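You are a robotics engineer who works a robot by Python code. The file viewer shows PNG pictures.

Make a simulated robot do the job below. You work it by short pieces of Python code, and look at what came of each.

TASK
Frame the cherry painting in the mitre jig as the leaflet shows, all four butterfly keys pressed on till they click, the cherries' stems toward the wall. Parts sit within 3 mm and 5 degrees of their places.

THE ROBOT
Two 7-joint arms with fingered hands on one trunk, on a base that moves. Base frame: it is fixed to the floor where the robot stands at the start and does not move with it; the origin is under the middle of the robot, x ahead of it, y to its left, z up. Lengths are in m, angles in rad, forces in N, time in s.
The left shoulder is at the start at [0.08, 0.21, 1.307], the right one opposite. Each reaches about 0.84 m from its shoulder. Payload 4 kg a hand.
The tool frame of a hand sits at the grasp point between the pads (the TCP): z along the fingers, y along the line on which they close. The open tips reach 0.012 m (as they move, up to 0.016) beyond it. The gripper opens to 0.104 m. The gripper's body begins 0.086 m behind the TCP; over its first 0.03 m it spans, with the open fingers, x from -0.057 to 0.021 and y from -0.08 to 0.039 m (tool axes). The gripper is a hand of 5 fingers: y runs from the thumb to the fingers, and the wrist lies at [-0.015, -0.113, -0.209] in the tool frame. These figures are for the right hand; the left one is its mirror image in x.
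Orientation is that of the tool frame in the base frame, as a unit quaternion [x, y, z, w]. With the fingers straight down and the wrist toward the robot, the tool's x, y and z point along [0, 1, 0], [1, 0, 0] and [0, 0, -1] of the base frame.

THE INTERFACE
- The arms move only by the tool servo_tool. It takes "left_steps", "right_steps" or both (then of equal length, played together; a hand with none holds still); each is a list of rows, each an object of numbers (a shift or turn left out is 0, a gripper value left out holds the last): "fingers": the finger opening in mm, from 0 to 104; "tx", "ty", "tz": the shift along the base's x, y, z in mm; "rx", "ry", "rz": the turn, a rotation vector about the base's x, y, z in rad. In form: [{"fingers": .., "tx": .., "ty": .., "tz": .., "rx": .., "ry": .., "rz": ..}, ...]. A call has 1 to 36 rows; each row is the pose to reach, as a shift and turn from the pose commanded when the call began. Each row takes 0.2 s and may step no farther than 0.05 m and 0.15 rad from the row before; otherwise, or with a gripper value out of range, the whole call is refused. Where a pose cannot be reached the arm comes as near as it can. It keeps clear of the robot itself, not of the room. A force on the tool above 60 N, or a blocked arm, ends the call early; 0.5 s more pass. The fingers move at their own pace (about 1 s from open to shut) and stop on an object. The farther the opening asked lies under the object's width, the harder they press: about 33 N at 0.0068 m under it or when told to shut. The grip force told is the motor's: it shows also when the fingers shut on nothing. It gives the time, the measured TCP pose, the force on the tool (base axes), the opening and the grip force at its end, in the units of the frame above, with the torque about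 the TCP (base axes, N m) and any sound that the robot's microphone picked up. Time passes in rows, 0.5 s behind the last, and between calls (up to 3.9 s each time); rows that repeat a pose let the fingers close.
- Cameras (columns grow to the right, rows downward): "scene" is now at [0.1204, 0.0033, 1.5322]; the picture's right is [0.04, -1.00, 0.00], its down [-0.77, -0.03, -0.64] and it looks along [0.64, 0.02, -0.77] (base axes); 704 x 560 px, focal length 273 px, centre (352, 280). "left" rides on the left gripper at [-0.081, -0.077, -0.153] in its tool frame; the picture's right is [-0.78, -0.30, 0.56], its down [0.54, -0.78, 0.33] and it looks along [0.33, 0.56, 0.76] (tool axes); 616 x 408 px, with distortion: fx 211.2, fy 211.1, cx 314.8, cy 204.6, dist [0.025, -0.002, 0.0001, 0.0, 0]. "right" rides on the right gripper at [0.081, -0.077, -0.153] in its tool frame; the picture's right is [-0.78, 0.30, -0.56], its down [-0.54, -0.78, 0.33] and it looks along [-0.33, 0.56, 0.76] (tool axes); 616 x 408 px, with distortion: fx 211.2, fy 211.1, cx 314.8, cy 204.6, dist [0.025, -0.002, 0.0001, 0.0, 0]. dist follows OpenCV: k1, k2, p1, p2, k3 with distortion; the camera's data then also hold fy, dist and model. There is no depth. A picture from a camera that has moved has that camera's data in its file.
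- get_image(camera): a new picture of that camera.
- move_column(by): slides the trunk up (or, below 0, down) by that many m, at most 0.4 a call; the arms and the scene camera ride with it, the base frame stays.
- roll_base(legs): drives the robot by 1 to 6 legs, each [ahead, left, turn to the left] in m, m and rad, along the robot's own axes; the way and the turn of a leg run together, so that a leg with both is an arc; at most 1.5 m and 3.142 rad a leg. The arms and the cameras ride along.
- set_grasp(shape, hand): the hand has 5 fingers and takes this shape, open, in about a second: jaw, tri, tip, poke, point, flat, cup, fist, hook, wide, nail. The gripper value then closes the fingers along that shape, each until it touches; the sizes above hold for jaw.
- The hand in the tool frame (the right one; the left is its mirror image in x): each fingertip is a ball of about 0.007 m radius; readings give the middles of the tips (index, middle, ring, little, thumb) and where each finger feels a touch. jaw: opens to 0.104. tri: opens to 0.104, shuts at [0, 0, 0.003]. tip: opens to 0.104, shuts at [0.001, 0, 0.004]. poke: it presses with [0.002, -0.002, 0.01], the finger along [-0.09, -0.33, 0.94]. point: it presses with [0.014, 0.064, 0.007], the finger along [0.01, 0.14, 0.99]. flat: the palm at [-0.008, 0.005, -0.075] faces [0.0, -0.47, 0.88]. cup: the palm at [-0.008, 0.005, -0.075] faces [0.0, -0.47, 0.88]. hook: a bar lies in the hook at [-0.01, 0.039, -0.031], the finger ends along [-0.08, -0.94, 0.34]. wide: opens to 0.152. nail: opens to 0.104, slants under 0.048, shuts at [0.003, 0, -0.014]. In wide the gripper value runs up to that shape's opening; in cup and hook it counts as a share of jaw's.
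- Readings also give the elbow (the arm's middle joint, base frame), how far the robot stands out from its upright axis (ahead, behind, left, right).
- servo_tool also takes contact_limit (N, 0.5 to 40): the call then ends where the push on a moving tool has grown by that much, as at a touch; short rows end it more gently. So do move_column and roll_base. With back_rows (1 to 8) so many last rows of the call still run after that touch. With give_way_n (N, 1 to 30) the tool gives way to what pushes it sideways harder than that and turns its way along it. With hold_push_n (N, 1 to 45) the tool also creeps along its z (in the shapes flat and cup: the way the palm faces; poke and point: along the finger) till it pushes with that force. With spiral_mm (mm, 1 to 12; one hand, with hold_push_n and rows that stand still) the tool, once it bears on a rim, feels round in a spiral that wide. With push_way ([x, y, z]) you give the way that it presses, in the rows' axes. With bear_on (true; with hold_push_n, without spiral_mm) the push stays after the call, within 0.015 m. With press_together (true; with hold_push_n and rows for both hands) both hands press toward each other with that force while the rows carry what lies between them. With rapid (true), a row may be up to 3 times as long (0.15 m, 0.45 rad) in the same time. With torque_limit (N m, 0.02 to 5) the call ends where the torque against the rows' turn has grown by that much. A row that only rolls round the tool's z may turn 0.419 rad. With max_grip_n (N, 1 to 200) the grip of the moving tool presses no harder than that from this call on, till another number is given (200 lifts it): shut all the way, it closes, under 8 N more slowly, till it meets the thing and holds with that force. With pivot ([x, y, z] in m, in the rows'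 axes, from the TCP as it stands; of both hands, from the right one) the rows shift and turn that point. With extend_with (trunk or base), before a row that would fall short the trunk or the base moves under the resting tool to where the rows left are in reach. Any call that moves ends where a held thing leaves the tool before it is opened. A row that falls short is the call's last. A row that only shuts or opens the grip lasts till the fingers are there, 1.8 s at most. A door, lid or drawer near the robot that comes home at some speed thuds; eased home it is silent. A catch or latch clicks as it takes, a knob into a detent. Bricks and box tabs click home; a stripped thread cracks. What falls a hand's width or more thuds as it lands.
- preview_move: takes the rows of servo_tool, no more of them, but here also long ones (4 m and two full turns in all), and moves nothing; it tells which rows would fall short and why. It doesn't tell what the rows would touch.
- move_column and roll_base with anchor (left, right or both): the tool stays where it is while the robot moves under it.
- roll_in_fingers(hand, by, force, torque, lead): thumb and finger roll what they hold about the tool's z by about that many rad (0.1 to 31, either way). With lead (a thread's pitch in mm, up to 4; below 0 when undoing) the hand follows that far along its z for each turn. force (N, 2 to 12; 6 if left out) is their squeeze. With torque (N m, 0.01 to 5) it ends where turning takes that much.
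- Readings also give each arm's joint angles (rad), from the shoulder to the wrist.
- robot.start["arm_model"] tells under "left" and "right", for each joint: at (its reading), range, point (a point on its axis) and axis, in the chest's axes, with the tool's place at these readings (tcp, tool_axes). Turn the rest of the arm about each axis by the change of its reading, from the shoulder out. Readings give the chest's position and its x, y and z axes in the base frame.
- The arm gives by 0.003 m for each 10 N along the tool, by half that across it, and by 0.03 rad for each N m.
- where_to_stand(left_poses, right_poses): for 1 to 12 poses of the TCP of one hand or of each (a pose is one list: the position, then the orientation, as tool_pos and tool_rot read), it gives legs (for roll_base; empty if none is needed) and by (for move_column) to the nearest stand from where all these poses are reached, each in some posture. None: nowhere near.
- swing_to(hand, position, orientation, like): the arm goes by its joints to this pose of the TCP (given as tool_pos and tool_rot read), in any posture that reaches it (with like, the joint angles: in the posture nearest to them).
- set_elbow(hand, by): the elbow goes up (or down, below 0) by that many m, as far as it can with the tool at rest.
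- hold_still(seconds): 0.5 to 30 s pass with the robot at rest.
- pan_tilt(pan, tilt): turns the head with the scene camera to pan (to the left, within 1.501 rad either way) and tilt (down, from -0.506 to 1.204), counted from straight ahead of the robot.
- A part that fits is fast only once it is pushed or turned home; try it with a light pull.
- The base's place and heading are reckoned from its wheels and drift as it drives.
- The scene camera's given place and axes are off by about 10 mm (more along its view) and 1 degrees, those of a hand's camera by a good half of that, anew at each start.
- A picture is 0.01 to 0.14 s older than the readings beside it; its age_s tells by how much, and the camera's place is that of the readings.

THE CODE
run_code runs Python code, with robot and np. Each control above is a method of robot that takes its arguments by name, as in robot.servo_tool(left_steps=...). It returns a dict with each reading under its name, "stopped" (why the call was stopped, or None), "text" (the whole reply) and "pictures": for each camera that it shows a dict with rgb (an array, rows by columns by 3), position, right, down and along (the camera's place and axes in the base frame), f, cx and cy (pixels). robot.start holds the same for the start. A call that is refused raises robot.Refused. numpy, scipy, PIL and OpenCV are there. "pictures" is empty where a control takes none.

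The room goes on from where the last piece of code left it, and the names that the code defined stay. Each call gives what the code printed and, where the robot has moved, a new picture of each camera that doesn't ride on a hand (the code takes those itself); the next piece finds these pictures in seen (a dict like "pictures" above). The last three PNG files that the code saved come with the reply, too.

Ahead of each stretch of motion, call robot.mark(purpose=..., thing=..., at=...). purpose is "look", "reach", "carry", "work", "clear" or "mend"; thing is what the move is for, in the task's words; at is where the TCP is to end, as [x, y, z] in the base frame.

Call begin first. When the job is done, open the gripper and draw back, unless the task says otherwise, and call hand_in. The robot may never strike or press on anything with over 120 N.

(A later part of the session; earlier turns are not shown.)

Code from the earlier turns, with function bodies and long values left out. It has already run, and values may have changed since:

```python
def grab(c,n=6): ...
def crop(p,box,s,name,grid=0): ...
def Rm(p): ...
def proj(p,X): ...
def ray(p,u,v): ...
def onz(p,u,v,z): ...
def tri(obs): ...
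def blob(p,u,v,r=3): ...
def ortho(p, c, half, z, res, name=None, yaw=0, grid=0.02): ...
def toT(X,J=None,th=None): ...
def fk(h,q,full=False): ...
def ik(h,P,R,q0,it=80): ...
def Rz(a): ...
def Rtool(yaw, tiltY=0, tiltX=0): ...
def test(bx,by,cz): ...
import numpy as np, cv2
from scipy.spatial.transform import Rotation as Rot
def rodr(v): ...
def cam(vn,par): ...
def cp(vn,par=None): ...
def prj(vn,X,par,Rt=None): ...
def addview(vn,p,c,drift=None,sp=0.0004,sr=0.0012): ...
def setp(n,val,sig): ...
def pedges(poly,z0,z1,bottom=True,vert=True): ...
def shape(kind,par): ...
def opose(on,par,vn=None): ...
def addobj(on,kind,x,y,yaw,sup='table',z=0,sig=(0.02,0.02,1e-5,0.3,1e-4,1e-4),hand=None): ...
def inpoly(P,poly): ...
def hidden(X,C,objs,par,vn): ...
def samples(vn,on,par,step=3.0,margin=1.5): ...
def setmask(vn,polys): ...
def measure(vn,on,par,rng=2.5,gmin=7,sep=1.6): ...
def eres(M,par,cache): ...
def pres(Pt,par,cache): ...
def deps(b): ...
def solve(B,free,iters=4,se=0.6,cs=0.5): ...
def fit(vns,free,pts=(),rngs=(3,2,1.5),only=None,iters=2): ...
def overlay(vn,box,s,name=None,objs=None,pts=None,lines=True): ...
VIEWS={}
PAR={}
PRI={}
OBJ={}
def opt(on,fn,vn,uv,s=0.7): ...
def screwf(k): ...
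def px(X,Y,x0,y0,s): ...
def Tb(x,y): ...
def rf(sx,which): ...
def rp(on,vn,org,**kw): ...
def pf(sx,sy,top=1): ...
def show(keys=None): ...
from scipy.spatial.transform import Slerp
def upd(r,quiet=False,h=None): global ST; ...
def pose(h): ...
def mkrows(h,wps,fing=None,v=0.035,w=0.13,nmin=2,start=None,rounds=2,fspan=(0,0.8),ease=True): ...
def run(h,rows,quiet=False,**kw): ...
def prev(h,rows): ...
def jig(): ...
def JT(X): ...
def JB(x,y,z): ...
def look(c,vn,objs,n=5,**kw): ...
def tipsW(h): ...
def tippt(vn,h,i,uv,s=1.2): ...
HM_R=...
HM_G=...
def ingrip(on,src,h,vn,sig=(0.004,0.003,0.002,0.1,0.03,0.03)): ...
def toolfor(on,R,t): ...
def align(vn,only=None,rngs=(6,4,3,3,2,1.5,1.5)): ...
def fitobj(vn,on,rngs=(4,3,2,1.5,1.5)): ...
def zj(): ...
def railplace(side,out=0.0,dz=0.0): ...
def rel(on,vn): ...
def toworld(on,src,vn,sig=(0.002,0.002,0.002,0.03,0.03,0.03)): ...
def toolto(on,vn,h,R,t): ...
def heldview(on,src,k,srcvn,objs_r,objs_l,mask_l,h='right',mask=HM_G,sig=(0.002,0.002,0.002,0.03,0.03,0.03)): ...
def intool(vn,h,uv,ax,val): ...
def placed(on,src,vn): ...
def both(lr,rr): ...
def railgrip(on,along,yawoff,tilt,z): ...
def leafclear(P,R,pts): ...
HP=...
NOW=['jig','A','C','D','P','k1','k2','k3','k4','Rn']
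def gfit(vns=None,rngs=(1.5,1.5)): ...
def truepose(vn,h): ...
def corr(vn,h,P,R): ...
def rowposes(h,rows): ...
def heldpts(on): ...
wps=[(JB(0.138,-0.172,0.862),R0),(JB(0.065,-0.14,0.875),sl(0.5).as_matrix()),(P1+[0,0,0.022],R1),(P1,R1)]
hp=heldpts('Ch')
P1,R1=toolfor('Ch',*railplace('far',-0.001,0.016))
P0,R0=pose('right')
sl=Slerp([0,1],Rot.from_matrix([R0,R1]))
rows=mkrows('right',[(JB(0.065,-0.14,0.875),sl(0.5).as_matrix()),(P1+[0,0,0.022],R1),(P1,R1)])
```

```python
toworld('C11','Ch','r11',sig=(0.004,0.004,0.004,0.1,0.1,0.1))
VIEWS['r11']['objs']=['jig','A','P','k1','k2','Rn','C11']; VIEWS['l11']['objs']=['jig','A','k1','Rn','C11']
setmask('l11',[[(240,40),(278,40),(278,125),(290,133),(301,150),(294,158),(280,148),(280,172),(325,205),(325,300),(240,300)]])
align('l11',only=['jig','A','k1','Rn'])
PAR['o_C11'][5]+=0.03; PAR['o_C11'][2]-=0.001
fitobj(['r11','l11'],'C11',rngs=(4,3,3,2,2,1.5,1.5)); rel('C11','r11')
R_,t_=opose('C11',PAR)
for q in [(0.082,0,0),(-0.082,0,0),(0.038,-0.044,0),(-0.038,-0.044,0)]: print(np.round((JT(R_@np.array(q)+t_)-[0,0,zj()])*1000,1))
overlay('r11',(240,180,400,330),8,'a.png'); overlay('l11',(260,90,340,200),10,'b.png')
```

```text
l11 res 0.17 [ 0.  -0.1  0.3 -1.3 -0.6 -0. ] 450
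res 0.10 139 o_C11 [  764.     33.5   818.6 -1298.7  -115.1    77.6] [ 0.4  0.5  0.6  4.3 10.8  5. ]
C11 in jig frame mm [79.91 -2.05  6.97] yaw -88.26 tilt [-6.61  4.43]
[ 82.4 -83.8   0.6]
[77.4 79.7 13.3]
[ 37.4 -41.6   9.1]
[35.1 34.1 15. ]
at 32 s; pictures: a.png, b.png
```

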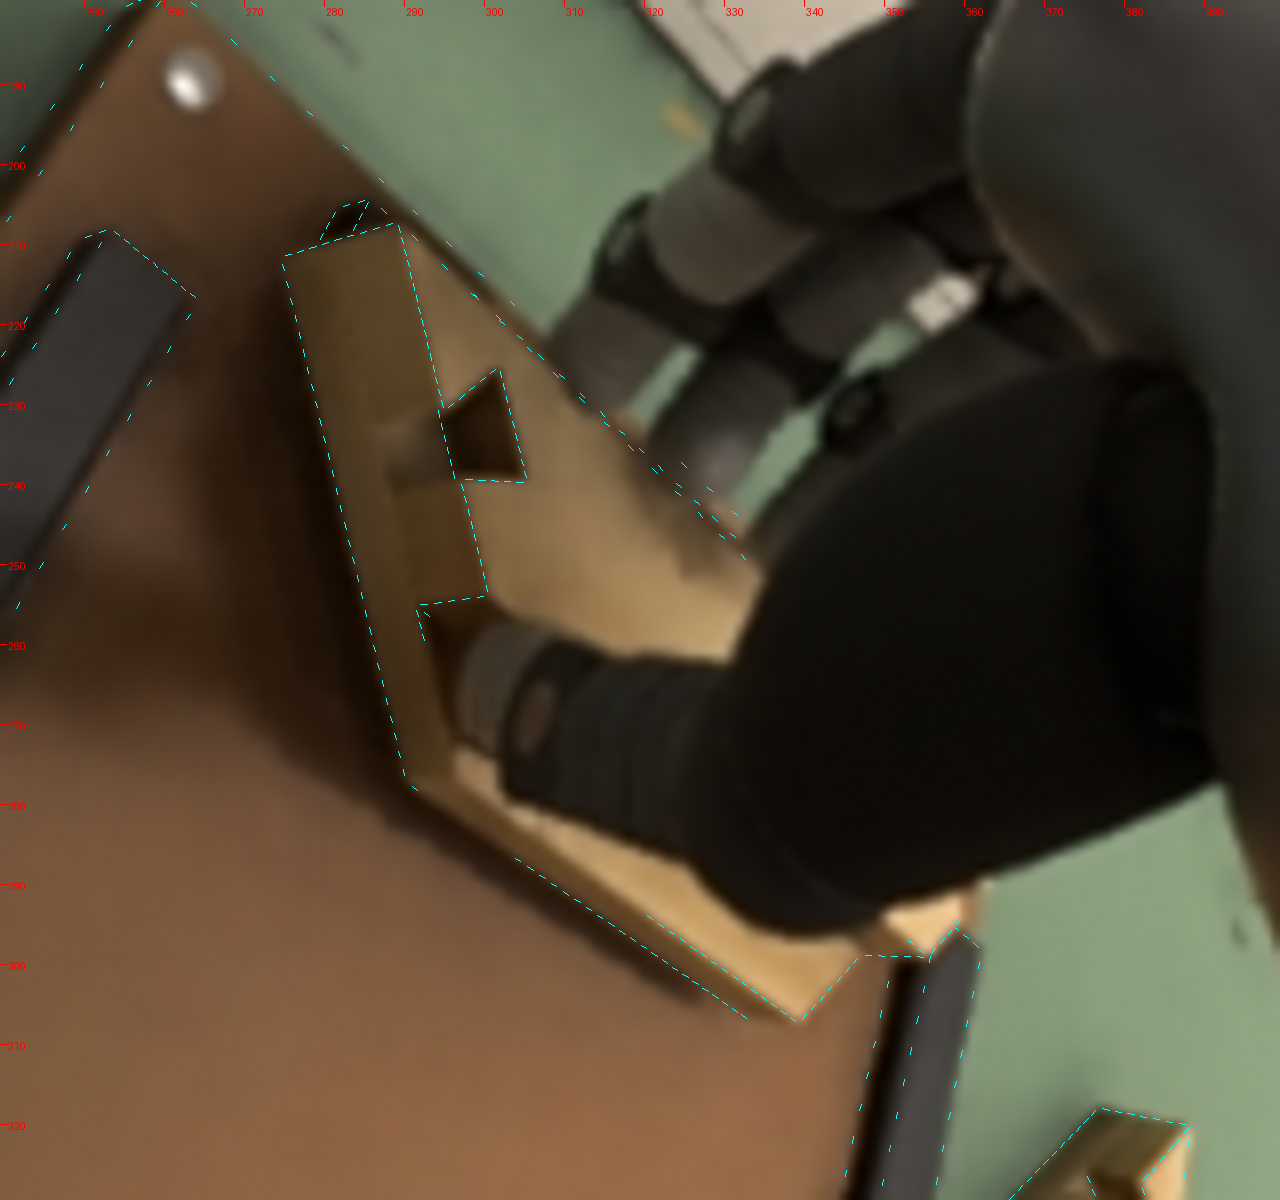

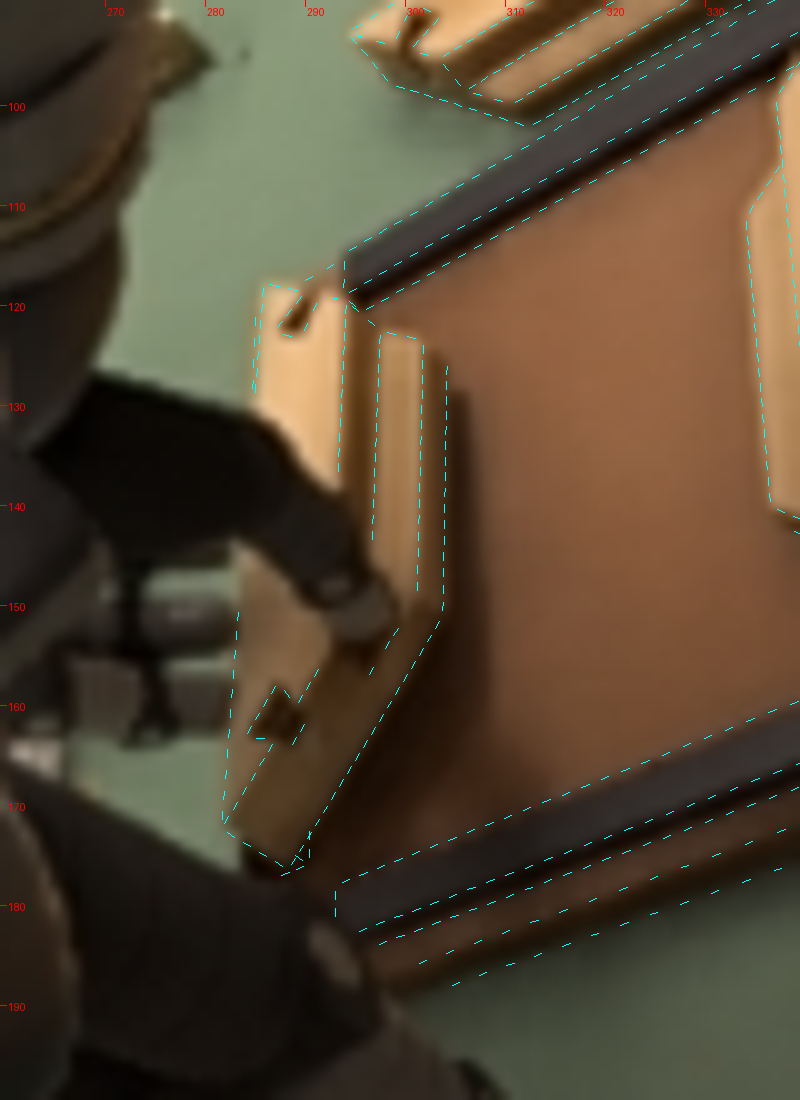

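```python
w1=toolto('C11','r11','right',*railplace('far',-0.0003,0.0012)); w2=toolto('C11','r11','right',*railplace('far',-0.0002,-0.0008))
rows=mkrows('right',[w1,w2],v=0.003,w=0.03,ease=False,rounds=0); print(len(rows),rows[-1])
run('right',rows,contact_limit=3)
ML=[[(240,40),(278,40),(278,125),(290,133),(303,150),(296,160),(280,150),(280,172),(325,205),(325,300),(240,300)]]
heldview('C12','C11',12,'r11',['jig','A','P','k1','k2','Rn'],['jig','A','k1','Rn'],ML,sig=(0.003,0.003,0.003,0.05,0.06,0.05))
overlay('r12',(240,180,400,330),8,'a.png'); overlay('l12',(260,90,340,200),10,'b.png')
```

```text
6 {'tx': -0.6514656893226167, 'ty': 4.324653655890659, 'tz': -12.143306212079374, 'rx': -0.04606492477982015, 'ry': -0.1309810447408519, 'rz': -0.03472050595628801}
t 34.2 stopped: None
   right_tool_pos: [0.7412, 0.0741, 0.8364]
   right_tool_rot: [0.616, 0.771, -0.053, 0.152]
   right_ft_force: [-0.6, 1.4, 1.3]
   right_moment: [0.02, -0.03, 0.04]
   right_grip_width: 0.0209
   right_finger_force: 5.1
   right_shape: jaw
   right_fingertips: [[0.0064, 0.0189, 0.0048], [-0.0113, 0.0169, 0.0046], [-0.0285, 0.0105, 0.0012], [-0.0428, 0.0127, -0.0123], [-0.0001, -0.0219, 0.003]]
   right_touch: [[0.0058, 0.0142, 0.0048], [-0.0088, 0.0139, 0.0099], -, -, [0.0012, -0.0161, 0.0032]]
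   right_joint angles: [-1.237, 0.623, 0.48, 1.309, -0.977, -1.443, 0.583]
   right_elbow: [0.4368, -0.138, 0.9222]
   right joints allow a turn about the tool's z of: [0.873, -2.793]
r12 res 0.20 [-0.2 -0.1 -0.8  1.1 -0.4  1.9] 488
l12 res 0.18 [ 0.  -0.1  0.2 -1.2 -0.6 -0.1] 452
res 0.12 123 o_C12 [  764.7    37.1   812.2 -1320.3    -4.8    -0.1] [ 0.6  0.8  0.8  5.9 14.2  5.7]
C12 in jig frame mm [81.5   1.34  0.62] yaw -89.24 tilt [-0.28 -0.01]
at 34 s; pictures: scene, a.png, b.png
```

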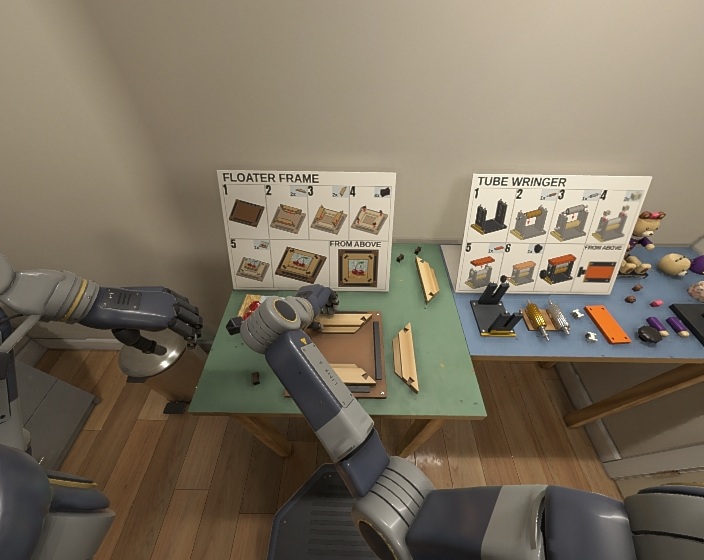

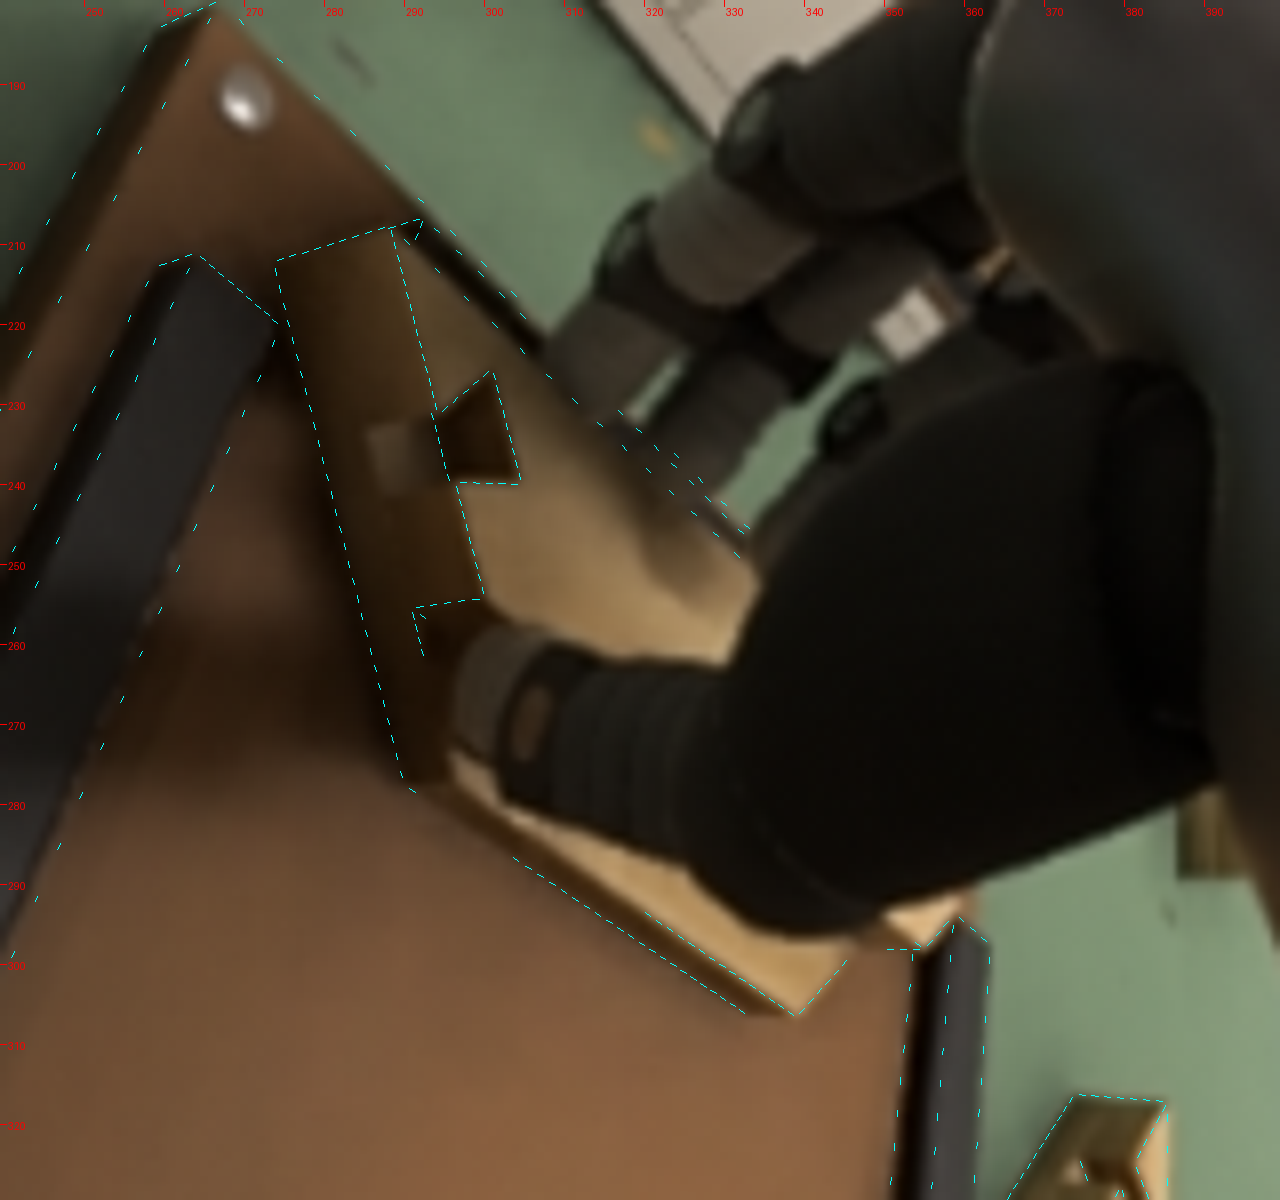

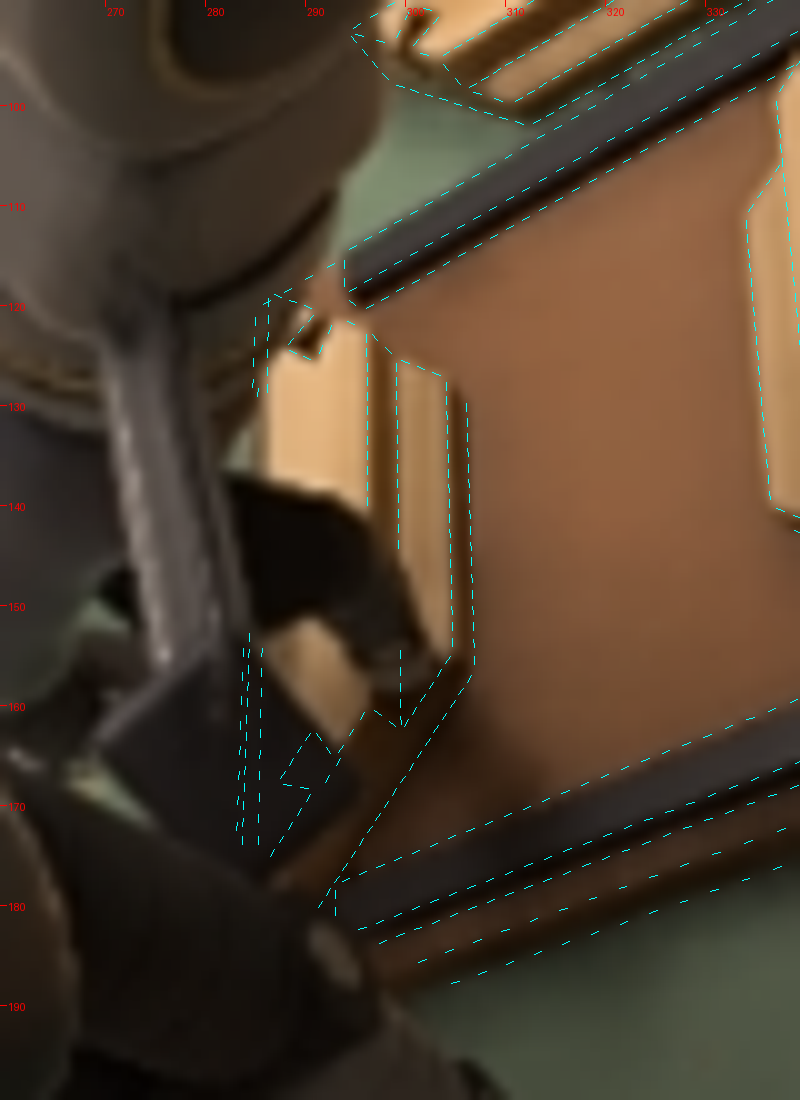

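```python
placed('Rf','C12','r12')
for vn in ('r12','l12'): VIEWS[vn]['objs'][-1]='Rf'
setmask('l12',[[(240,40),(300,40),(298,105),(286,125),(285,135),(296,140),(304,155),(297,160),(297,172),(325,205),(325,300),(240,300)]])
fitobj(['r12','l12'],'Rf'); rel('Rf','r12')
w=toolto('Rf','r12','right',*railplace('far',0.0003,0.0))
rows=mkrows('right',[w],v=0.002,w=0.02,ease=False,rounds=0); print(rows[-1])
run('right',rows)
look('right','r13',['jig','A','P','k1','k2','Rn','Rf']); setmask('r13',[HM_G]); align('r13',only=['jig','A','P','k1','k2','Rn'])
PRI['o_Rf']=(PAR['o_Rf'].copy(),PRI['o_Rf'][1]); fitobj('r13','Rf'); rel('Rf','r13')
for vn in ('r12','l12'): VIEWS[vn]['objs'][-1]='C12'
```

```text
res 0.08 113 o_Rf [  765.4    36.6     0.  -1322.3     0.      0. ] [0.1 0.3 0.  3.1 0.  0. ]
Rf in jig frame mm [81.98  0.67  0.  ] yaw -89.36 tilt [0. 0.]
{'tx': 0.9231871018424709, 'ty': -0.2994264012510517, 'tz': 0.0, 'rx': -2.6997786725971438e-17, 'ry': 2.213380740162002e-17, 'rz': -0.011175622513303307}
t 35.1 stopped: None
   right_tool_pos: [0.7411, 0.0738, 0.8368]
   right_tool_rot: [0.622, 0.766, -0.056, 0.153]
   right_ft_force: [0.2, 0.4, 1.1]
   right_moment: [0.01, -0.03, 0.01]
   right_grip_width: 0.02
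   right_finger_force: 1.1
   right_shape: jaw
   right_fingertips: [[0.0064, 0.0189, 0.0048], [-0.0113, 0.0169, 0.0046], [-0.0285, 0.0105, 0.0012], [-0.0428, 0.0127, -0.0123], [-0.0001, -0.0219, 0.003]]
   right_touch: [[0.0055, 0.013, 0.0053], [-0.0097, 0.0147, 0.011], -, -, [0.0009, -0.0163, 0.0039]]
   right_joint angles: [-1.237, 0.632, 0.478, 1.299, -0.99, -1.454, 0.599]
   right_elbow: [0.4353, -0.1389, 0.925]
   right joints allow a turn about the tool's z of: [0.873, -2.793]
r13 res 0.20 [-1.1  0.8 -0.8  0.  -0.1  2. ] 491
res 0.13 60 o_Rf [  765.2    36.2     0.  -1322.1     0.      0. ] [0.1 0.3 0.  3.4 0.  0. ]
Rf in jig frame mm [81.77  0.35  0.  ] yaw -89.35 tilt [0. 0.]
at 35 s; pictures: scene
```

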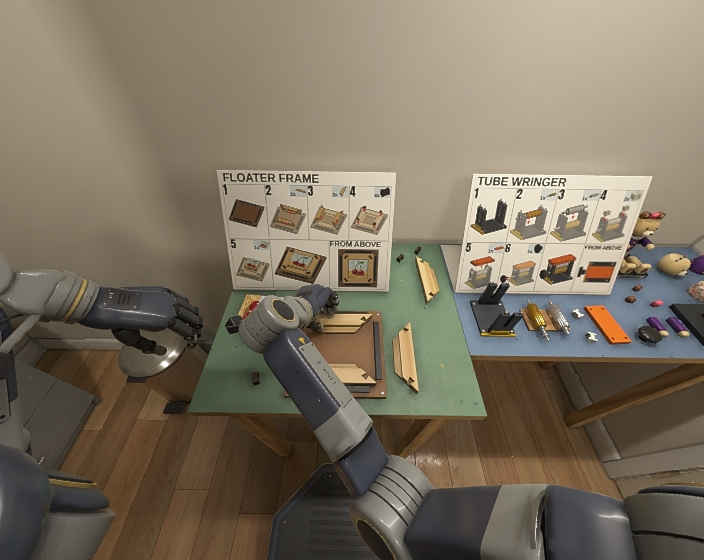

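```python
HP=[((0.006,0.027,0.004),0.007),((0.007,0.05,-0.026),0.009),((-0.011,0.052,-0.026),0.009),((-0.027,0.027,0),0.007),((-0.027,0.038,-0.008),0.008),((-0.043,0.029,-0.012),0.007),((-0.044,0.04,-0.022),0.008),((-0.046,0.042,-0.045),0.009),((-0.045,0.025,-0.08),0.013),((0,-0.04,-0.02),0.01),((0,-0.05,-0.07),0.02),((-0.015,-0.04,-0.12),0.04),((-0.015,-0.072,-0.155),0.035),((-0.015,-0.113,-0.209),0.052),((0.081,-0.077,-0.153),0.028)]
gD,RD_=railgrip('D',-0.022,np.pi/2,0,0.8188); print(JT(gD),leafclear(gD,RD_,HP))
P0,R0=pose('right'); sl=Slerp([0,1],Rot.from_matrix([R0,RD_]))
wps=[(P0+[0,0,0.04],R0),(JB(0.10,-0.20,0.885),sl(0.8).as_matrix()),(gD+[0,0,0.045],RD_),(gD+[0,0,0.025],RD_)]
rows=mkrows('right',wps,v=0.04); prev('right',rows)
for P,R in rowposes('right',rows): print(JT(P),leafclear(P,R,HP).min())
```

```text
[ 0.1932 -0.2385  0.8188] [ 75.  51.  47.  73.  61.  71.  59.  56.  69.  23.  12.   8.  17.  25. 105.]
16 every row is in reach
right fingertips at the last pose, as now bent (base frame): [[0.92, -0.154, 0.838], [0.937, -0.151, 0.839], [0.955, -0.153, 0.843], [0.969, -0.146, 0.855], [0.937, -0.192, 0.84]]
[0.0671 0.0425 0.8586] 82.0
[0.0698 0.0228 0.8758] 89.0
[0.0716 0.0096 0.8779] 88.0
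[ 0.0748 -0.0138  0.8787] 85.0
[ 0.0779 -0.0372  0.8795] 81.0
[ 0.0811 -0.0605  0.8803] 77.0
[ 0.0843 -0.0839  0.8811] 74.0
[ 0.0874 -0.1073  0.8819] 70.0
[ 0.0906 -0.1307  0.8827] 67.0
[ 0.0938 -0.154   0.8834] 65.0
[ 0.0977 -0.1748  0.8839] 66.0
[ 0.1043 -0.1893  0.8832] 65.0
[ 0.1338 -0.2139  0.8773] 57.0
[ 0.1685 -0.2283  0.8692] 51.0
[ 0.1928 -0.2383  0.8555] 23.0
[ 0.1932 -0.2385  0.8438] 18.0
at 35 s; pictures: scene
```

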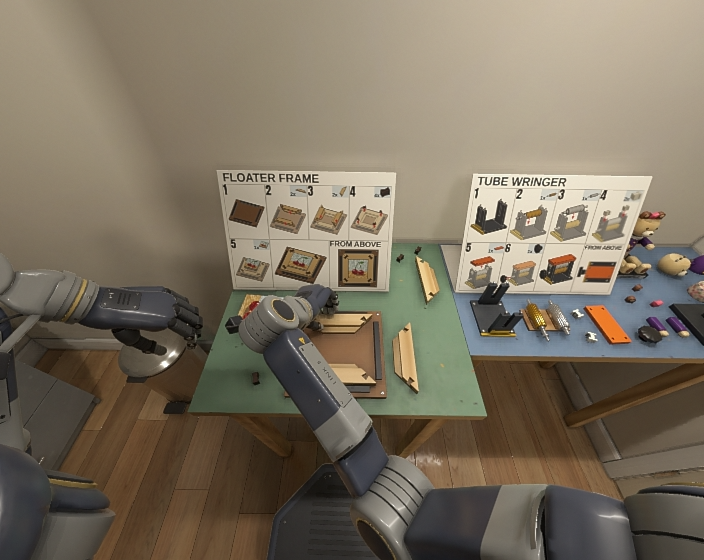

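```python
robot.mark(purpose='clear',thing='frame rail for the far side',at=list(P0+[0,0,0.04]))
run('right',[dict(fingers=38)],quiet=True)
robot.mark(purpose='reach',thing='frame rail for the left side',at=list(gD))
run('right',mkrows('right',wps,v=0.04))
NOW=['jig','A','D','P','k1','k2','k3','k4','Rn','Rf']
look('right','r14',NOW); setmask('r14',[HM_R]); align('r14',only=['jig','A','D','k3','k4'])
look('left','l14',['jig','A','k1','Rn','Rf']); setmask('l14',[[(262,160),(325,205),(325,240),(335,255),(335,300),(200,300)]]); align('l14')
look('scene','s14',['jig','P','k1','k2','Rn','Rf']); align('s14')
for on in ('Rn','Rf'): fitobj(['r14','l14','s14'],on); rel(on,'r14')
overlay('r14',(0,0,616,408),2.4,'a.png',pts=tipsW('right')); overlay('s14',(270,200,530,420),5,'b.png',pts=[pose('right')[0]+pose('right')[1]@np.array(q) for q,_ in HP])
```

```text
t 40.6 stopped: None
   right_tool_pos: [0.9317, -0.1693, 0.8435]
   right_tool_rot: [-0.141, 0.99, -0.003, -0.002]
   right_ft_force: [0.1, 0.2, -0.2]
   right_moment: [0.02, -0.02, 0.0]
   right_grip_width: 0.0355
   right_finger_force: 0.1
   right_shape: jaw
   right_fingertips: [[0.0062, 0.0256, 0.0049], [-0.0107, 0.0255, 0.0038], [-0.0284, 0.0272, 0.0003], [-0.0434, 0.0295, -0.0124], [-0.0006, -0.0281, 0.0025]]
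   right_joint angles: [0.024, 1.101, 0.517, 0.571, 0.159, -1.815, -1.838]
   right_elbow: [0.677, -0.2411, 1.0253]
   right joints allow a turn about the tool's z of: [3.665, -0.349]
r14 res 0.17 [ 0.1  0.5 -0.5 -0.4 -0.8 -0. ] 550
l14 res 0.16 [-0.1 -0.   0.4 -1.1 -1.  -0.3] 564
s14 res 0.18 [ 0.  -0.  -0.  -0.1 -0.   0.1] 596
res 0.10 155 o_Rn [ 606.    -3.4    0.  1806.9    0.     0. ] [0.1 0.3 0.  3.  0.  0. ]
Rn in jig frame mm [-82.32  -0.79   0.  ] yaw 89.93 tilt [0. 0.]
res 0.11 268 o_Rf [  764.8    36.6     0.  -1317.5     0.      0. ] [0.1 0.2 0.  2.6 0.  0. ]
Rf in jig frame mm [81.47  0.77  0.  ] yaw -89.08 tilt [0. 0.]
at 41 s; pictures: scene, a.png, b.png
```

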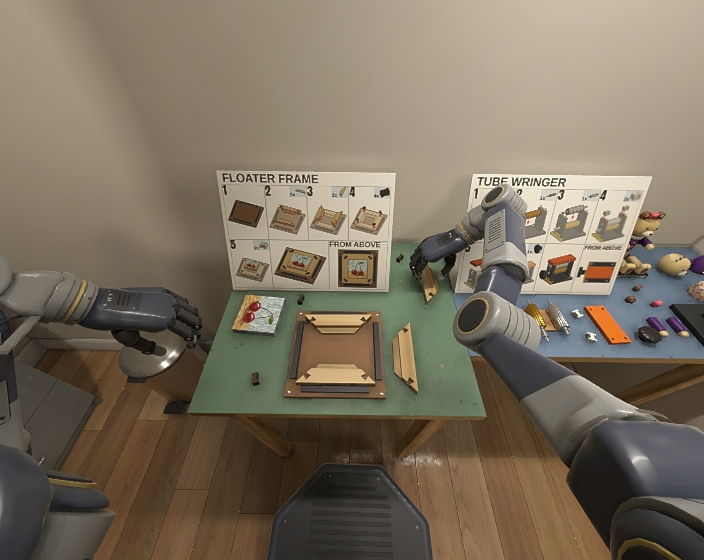

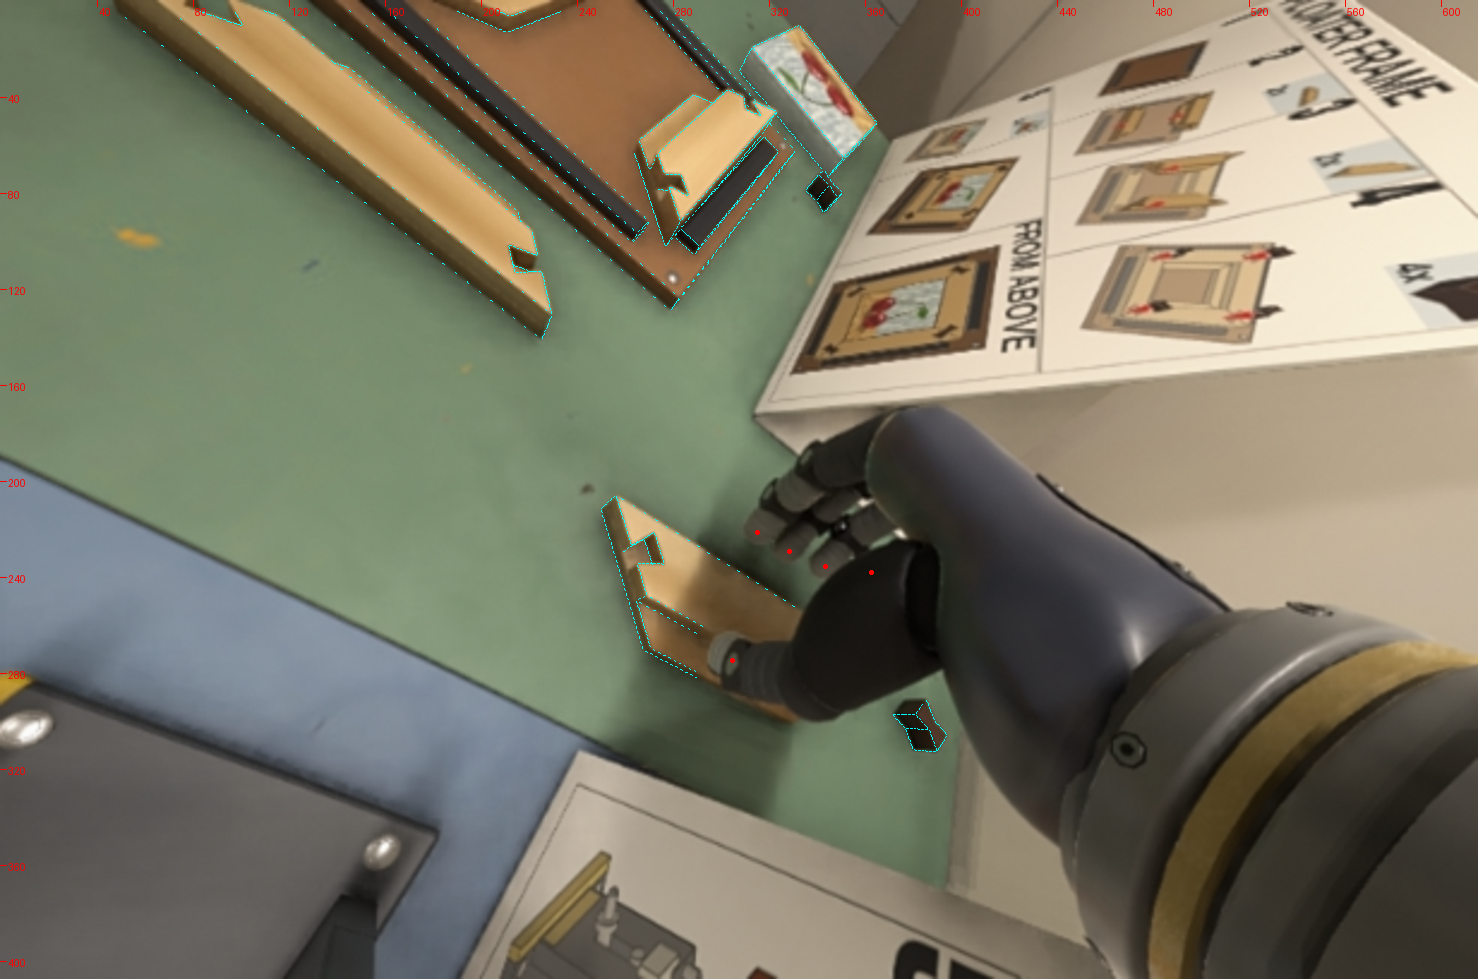

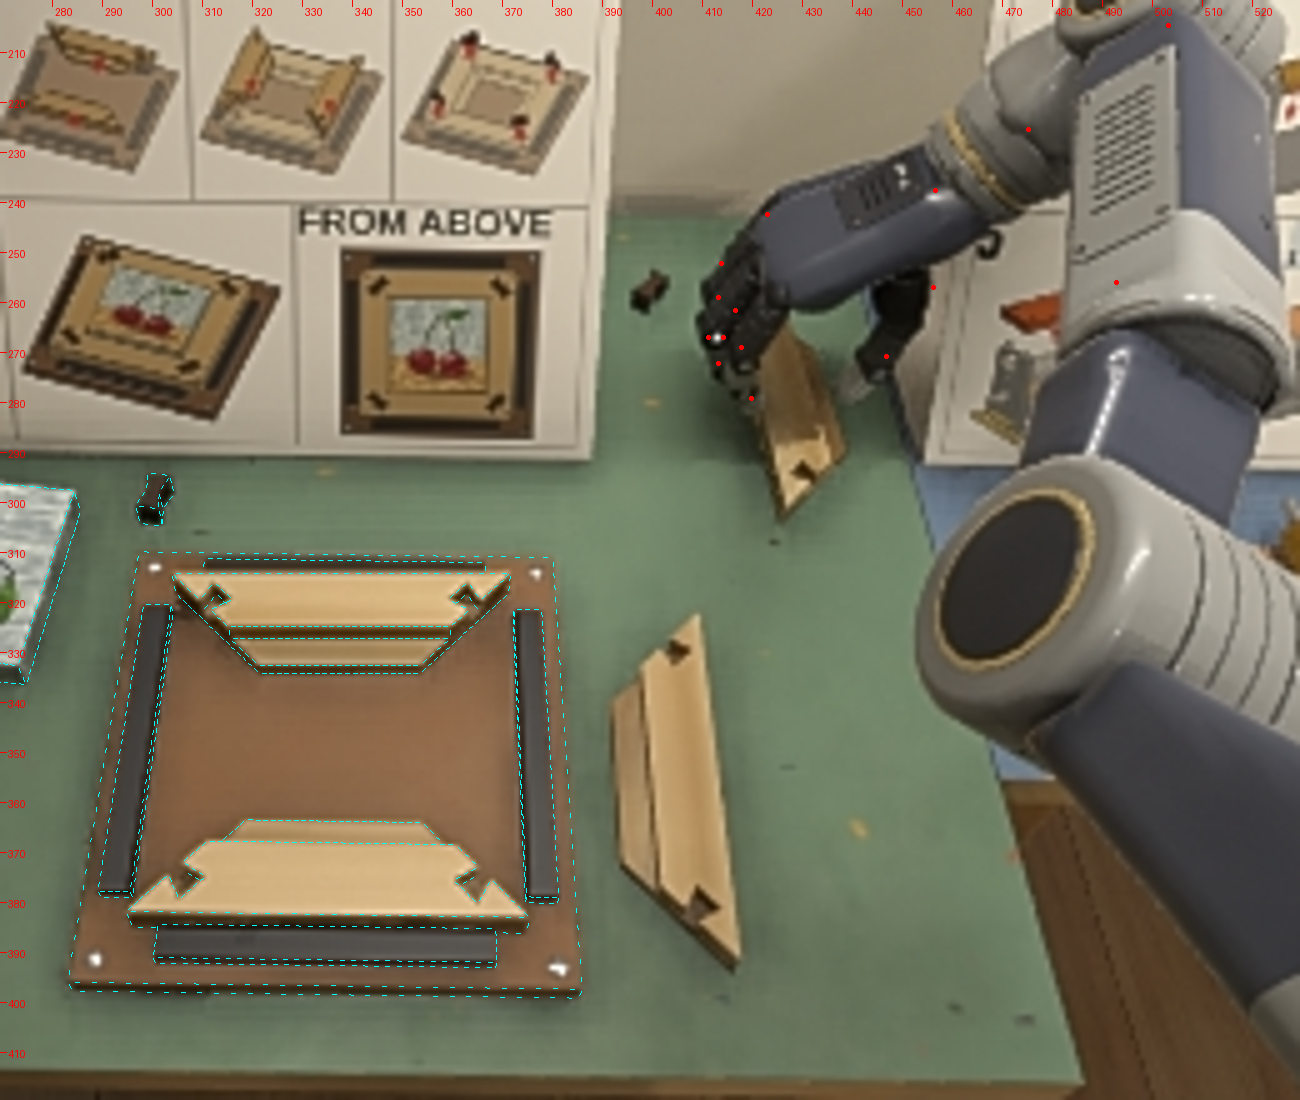

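```python
w=corr('r14','right',gD,RD_)
r=run('right',mkrows('right',[(w[0]+[0,0,0.012],w[1]),w],v=0.0045,ease=False,rounds=0),contact_limit=2.5)
if not r['stopped'] or r['right_tool_pos'][2]<0.821:
    run('right',[dict(fingers=12)],max_grip_n=18)
NOW.remove('D')
look('right','r15',NOW); setmask('r15',[HM_G]); align('r15',only=['jig','A','k4','Rf'])
ingrip('Dh','D','right','r15',sig=(0.002,0.002,0.0007,0.05,0.01,0.01)); VIEWS['r15']['objs']=NOW+['Dh']; fitobj('r15','Dh',rngs=(5,4,3,2,1.5)); rel('Dh','r15')
overlay('r15',(230,180,420,340),6,'a.png',pts=tipsW('right'))
```

```text
t 42.2 stopped: None
   right_tool_pos: [0.9299, -0.172, 0.8187]
   right_tool_rot: [-0.14, 0.99, 0.002, 0.0]
   right_ft_force: [-0.6, 0.3, 1.0]
   right_moment: [-0.05, 0.03, 0.03]
   right_grip_width: 0.0355
   right_finger_force: 0.1
   right_shape: jaw
   right_fingertips: [[0.0062, 0.0256, 0.0049], [-0.0107, 0.0255, 0.0038], [-0.0284, 0.0272, 0.0003], [-0.0434, 0.0295, -0.0124], [-0.0006, -0.0281, 0.0025]]
   right_touch: [-, -, -, -, [-0.0008, -0.0268, 0.0107]]
   right_joint angles: [0.038, 1.07, 0.517, 0.536, 0.168, -1.759, -1.874]
   right_elbow: [0.6731, -0.2482, 1.0203]
   right joints allow a turn about the tool's z of: [3.665, -0.175]
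t 43.3 stopped: None
   right_tool_pos: [0.9298, -0.1721, 0.819]
   right_tool_rot: [-0.139, 0.99, 0.0, 0.002]
   right_ft_force: [0.4, 0.1, 0.5]
   right_mean force: [0.1, -0.17, 1.5]
   right_moment: [-0.06, 0.0, -0.02]
   right_grip_width: 0.0236
   right_finger_force: 18.2
   right_shape: jaw
   right_fingertips: [[0.0062, 0.0198, 0.0053], [-0.0112, 0.0205, 0.0046], [-0.0269, 0.0212, 0.001], [-0.0422, 0.0162, -0.0117], [-0.0001, -0.0245, 0.0038]]
   right_touch: [[0.006, 0.0167, 0.0048], [-0.011, 0.0161, 0.004], [-0.0272, 0.0158, 0.001], -, [-0.0062, -0.0281, 0.0119]]
   right_joint angles: [0.037, 1.068, 0.517, 0.539, 0.168, -1.761, -1.873]
   right_elbow: [0.6771, -0.246, 1.0187]
   right joints allow a turn about the tool's z of: [3.665, -0.175]
r15 res 0.24 [-0.5  0.3  0.3  0.6  0.9  0.9] 460
res 0.12 82 o_Dh [  -23.1   -17.    -19.1 -3150.2     8.9     5.2] [0.3 0.3 0.5 4.7 7.4 6.1]
Dh in jig frame mm [ 214.61 -222.31  -11.3 ] yaw 1.94 tilt [0.53 0.11]
at 43 s; pictures: scene, a.png
```

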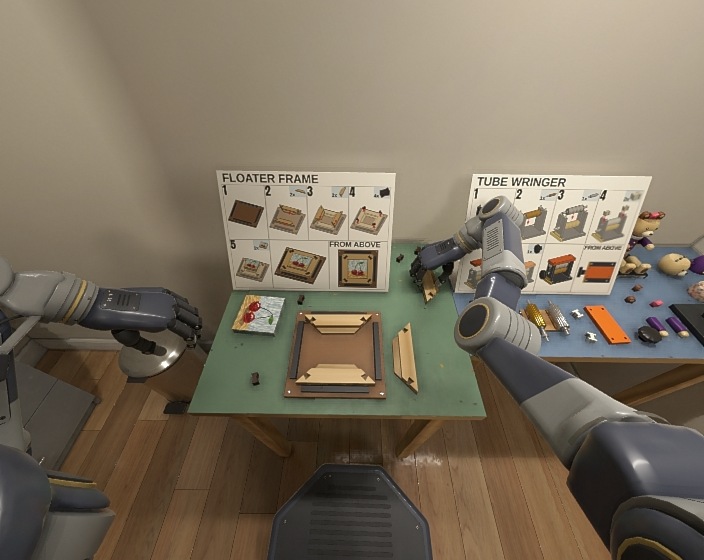

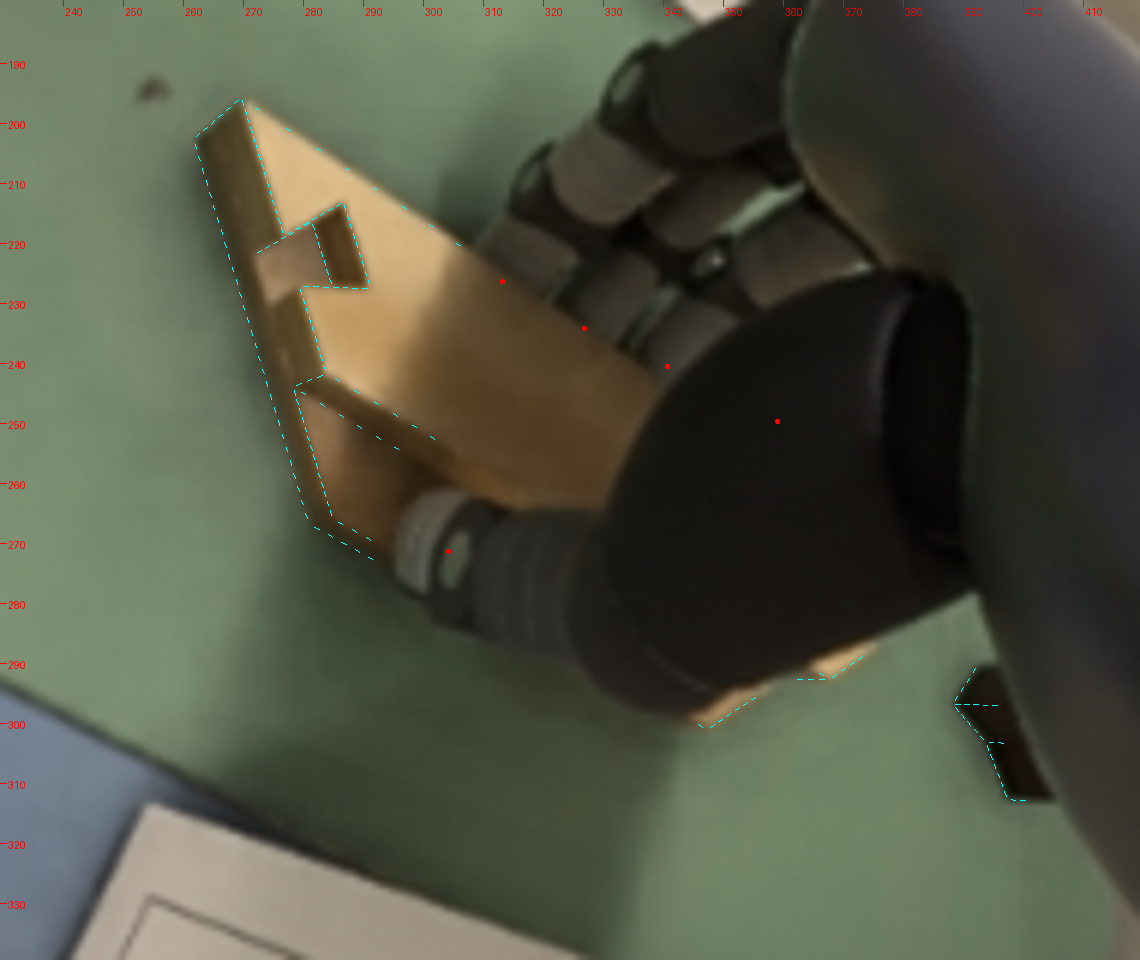

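```python
robot.mark(purpose='mend',thing='frame rail for the left side',at=list(pose('right')[0]+[0,0,0.0013]))
sh=pose('right')[1]@np.array([0,1.0,0]); b=dict(tx=float(sh[0]),ty=float(sh[1]),tz=1.4)
run('right',[dict(fingers=35),dict(b,fingers=35),dict(b,fingers=35),dict(b,fingers=12)],max_grip_n=18)
ingrip('Dh','D','right','r15',sig=(0.002,0.002,0.0007,0.05,0.01,0.01)); PAR['o_Dh'][2]-=0.0013; PRI['o_Dh'][0][2]-=0.0013
look('right','r16',NOW+['Dh']); setmask('r16',[HM_G]); align('r16',only=['jig','A','k4','Rf'])
fitobj('r16','Dh',rngs=(5,4,3,2,1.5)); rel('Dh','r16')
overlay('r16',(230,180,420,340),6,'a.png',pts=tipsW('right'))
```

```text
t 45.5 stopped: None
   right_tool_pos: [0.9293, -0.1694, 0.8205]
   right_tool_rot: [-0.139, 0.99, 0.001, 0.001]
   right_ft_force: [-0.3, -0.7, 0.0]
   right_mean force: [0.53, 0.02, 0.59]
   right_moment: [0.0, 0.0, 0.03]
   right_grip_width: 0.0239
   right_finger_force: 17.7
   right_shape: jaw
   right_fingertips: [[0.0061, 0.018, 0.0039], [-0.0105, 0.0184, 0.0042], [-0.0265, 0.0173, 0.0006], [-0.0424, 0.0153, -0.0121], [0.0005, -0.0219, 0.0022]]
   right_touch: [[0.006, 0.0136, 0.0029], [-0.0108, 0.0127, 0.0039], [-0.0275, 0.0119, 0.0016], -, [0.001, -0.017, 0.0039]]
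   right_joint angles: [0.031, 1.066, 0.518, 0.552, 0.169, -1.766, -1.869]
   right_elbow: [0.6756, -0.2443, 1.0162]
   right joints allow a turn about the tool's z of: [3.665, -0.175]
r16 res 0.24 [-0.3  0.1 -0.1 -1.   0.5 -0.2] 465
res 0.09 109 o_Dh [  -23.4   -13.    -20.3 -3191.      2.7     1.9] [0.3 0.2 0.5 3.2 7.1 5. ]
Dh in jig frame mm [ 215.38 -224.12  -11.59] yaw -0.45 tilt [0.21 0.02]
at 46 s; pictures: scene, a.png
```

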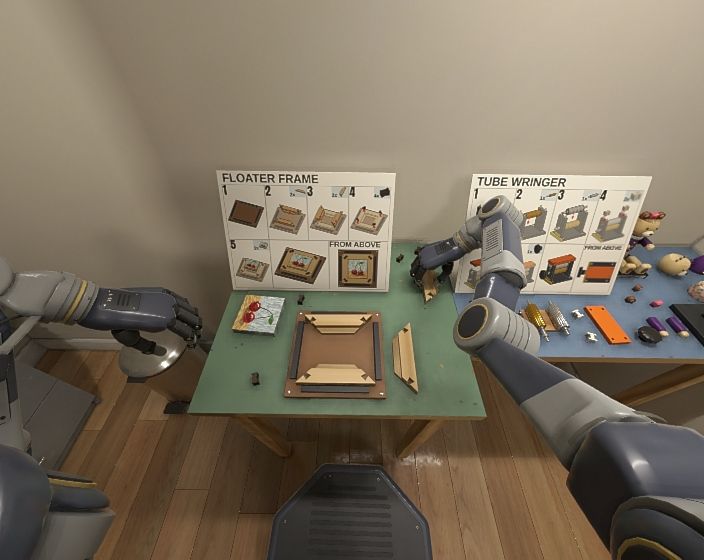

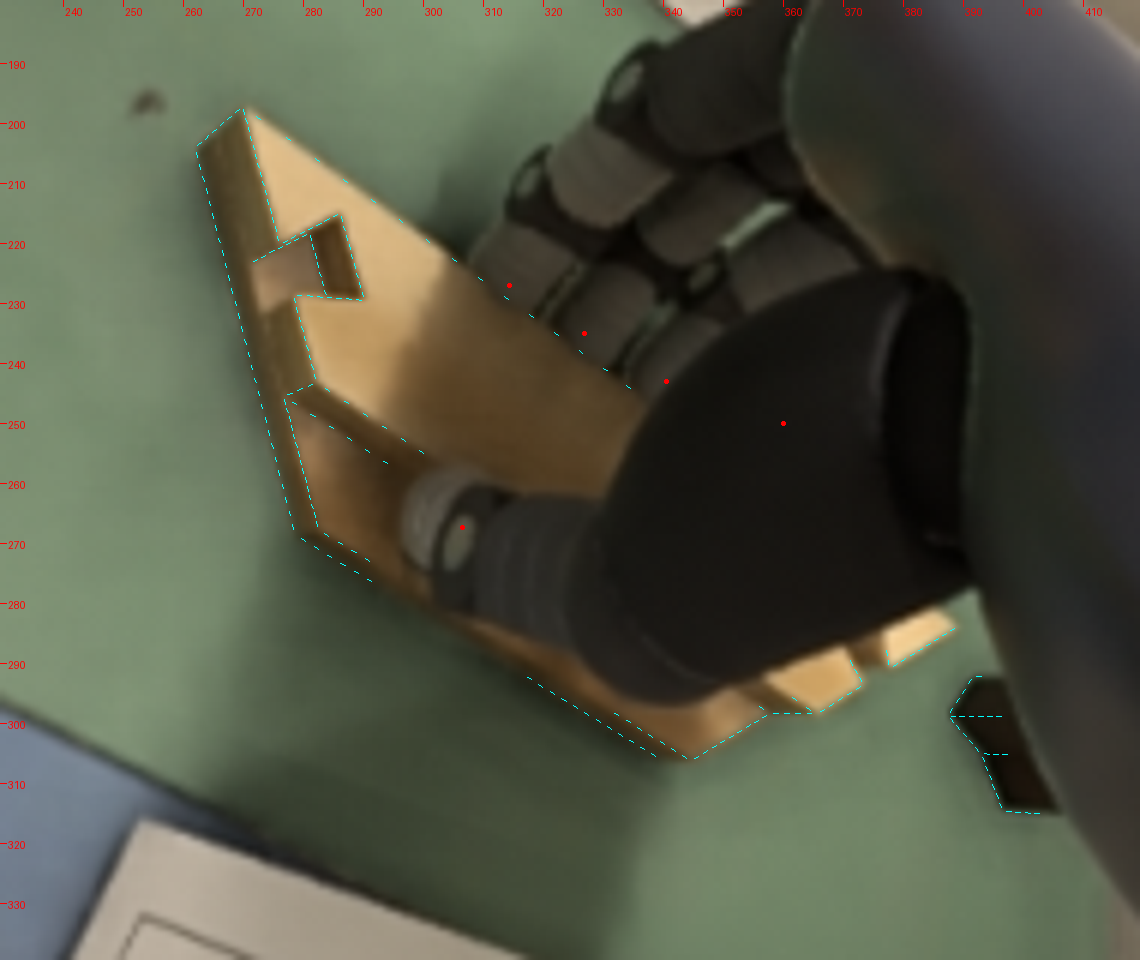

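```python
PAR['o_Dh'][3]+=0.035
P1,R1=toolfor('Dh',*railplace('left',0.005,0.024)); P0,R0=pose('right')
wps=[(JB(0.185,-0.2385,0.868),R0),(JB(0.04,-0.20,0.885),R1),(P1+[0,0,0.022],R1),(P1,R1)]
rows=mkrows('right',wps,v=0.04); prev('right',rows); hp=heldpts('Dh')
cl=[]
for P,R in rowposes('right',rows): cl.append(min(leafclear(P,R,HP).min(),leafclear(P,R,hp).min())); print(JT(P),cl[-1],'low %.3f'%min((P+R@q)[2] for q,_ in hp))
if min(cl)>10:
    robot.mark(purpose='carry',thing='frame rail for the left side',at=list(toolfor('Dh',*railplace('left',0,0))[0]))
    run('right',rows)
    OB=['jig','P','k1','k2','Rn','Rf']
    look('right','r17',OB+['Dh']); setmask('r17',[HM_G]); align('r17')
    PRI['o_Dh']=(PAR['o_Dh'].copy(),np.array([0.002,0.002,0.001,0.05,0.05,0.05])); fitobj('r17','Dh',rngs=(5,4,3,2,1.5)); rel('Dh','r17')
    look('left','l17',['jig','k1','Rn','Rf','Dh'])
    overlay('r17',(160,120,440,408),4.5,'a.png'); overlay('l17',(240,40,420,220),7,'b.png')
```

```text
14 every row is in reach
right fingertips at the last pose, as now bent (base frame): [[0.635, 0.098, 0.852], [0.651, 0.102, 0.852], [0.667, 0.105, 0.856], [0.683, 0.107, 0.868], [0.649, 0.062, 0.853]]
[ 0.1895 -0.2383  0.8408] 20.0 low 0.820
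[ 0.1677 -0.2338  0.8678] 48.0 low 0.847
[ 0.1321 -0.2245  0.8742] 57.0 low 0.854
[ 0.0962 -0.2149  0.8784] 71.0 low 0.858
[ 0.0611 -0.2033  0.8824] 69.0 low 0.862
[ 0.0362 -0.1766  0.8842] 66.0 low 0.864
[ 0.0263 -0.1407  0.8835] 65.0 low 0.863
[ 0.0179 -0.1043  0.8825] 72.0 low 0.862
[ 0.0095 -0.0678  0.8816] 79.0 low 0.861
[ 0.0011 -0.0314  0.8806] 85.0 low 0.860
[-0.0073  0.005   0.8797] 92.0 low 0.859
[-0.0157  0.0415  0.8787] 99.0 low 0.858
[-0.0232  0.0738  0.8671] 100.0 low 0.847
[-0.0232  0.0738  0.8559] 94.0 low 0.836
t 49.2 stopped: None
   right_tool_pos: [0.6438, 0.0851, 0.8558]
   right_tool_rot: [-0.126, 0.992, -0.001, -0.001]
   right_ft_force: [0.0, -0.5, -1.4]
   right_moment: [0.0, 0.01, 0.02]
   right_grip_width: 0.0214
   right_finger_force: 18.3
   right_shape: jaw
   right_fingertips: [[0.0061, 0.018, 0.0039], [-0.0105, 0.0184, 0.0042], [-0.0273, 0.0168, -0.0004], [-0.043, 0.0146, -0.0116], [0.0003, -0.021, 0.003]]
   right_touch: [[0.0058, 0.0141, 0.0042], [-0.0094, 0.013, 0.0048], [-0.027, 0.0118, 0.0035], -, [0.0003, -0.0168, 0.0023]]
   right_joint angles: [-0.159, 0.583, -0.632, 1.562, 0.784, -1.517, -0.644]
   right_elbow: [0.5718, -0.2569, 0.918]
   right joints allow a turn about the tool's z of: [4.014, -2.618]
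r17 res 0.22 [ 1.9 -0.5 -0.4 -1.3 -0.5  0.1] 454
res 0.11 99 o_Dh [  -21.5   -13.9   -21.  -3184.5    -6.4    47.2] [ 0.4  0.3  0.7  4.  12.6  6.1]
Dh in jig frame mm [-1.82 89.44 22.62] yaw -1.59 tilt [-0.55  2.82]
at 49 s; pictures: scene, a.png, b.png
```

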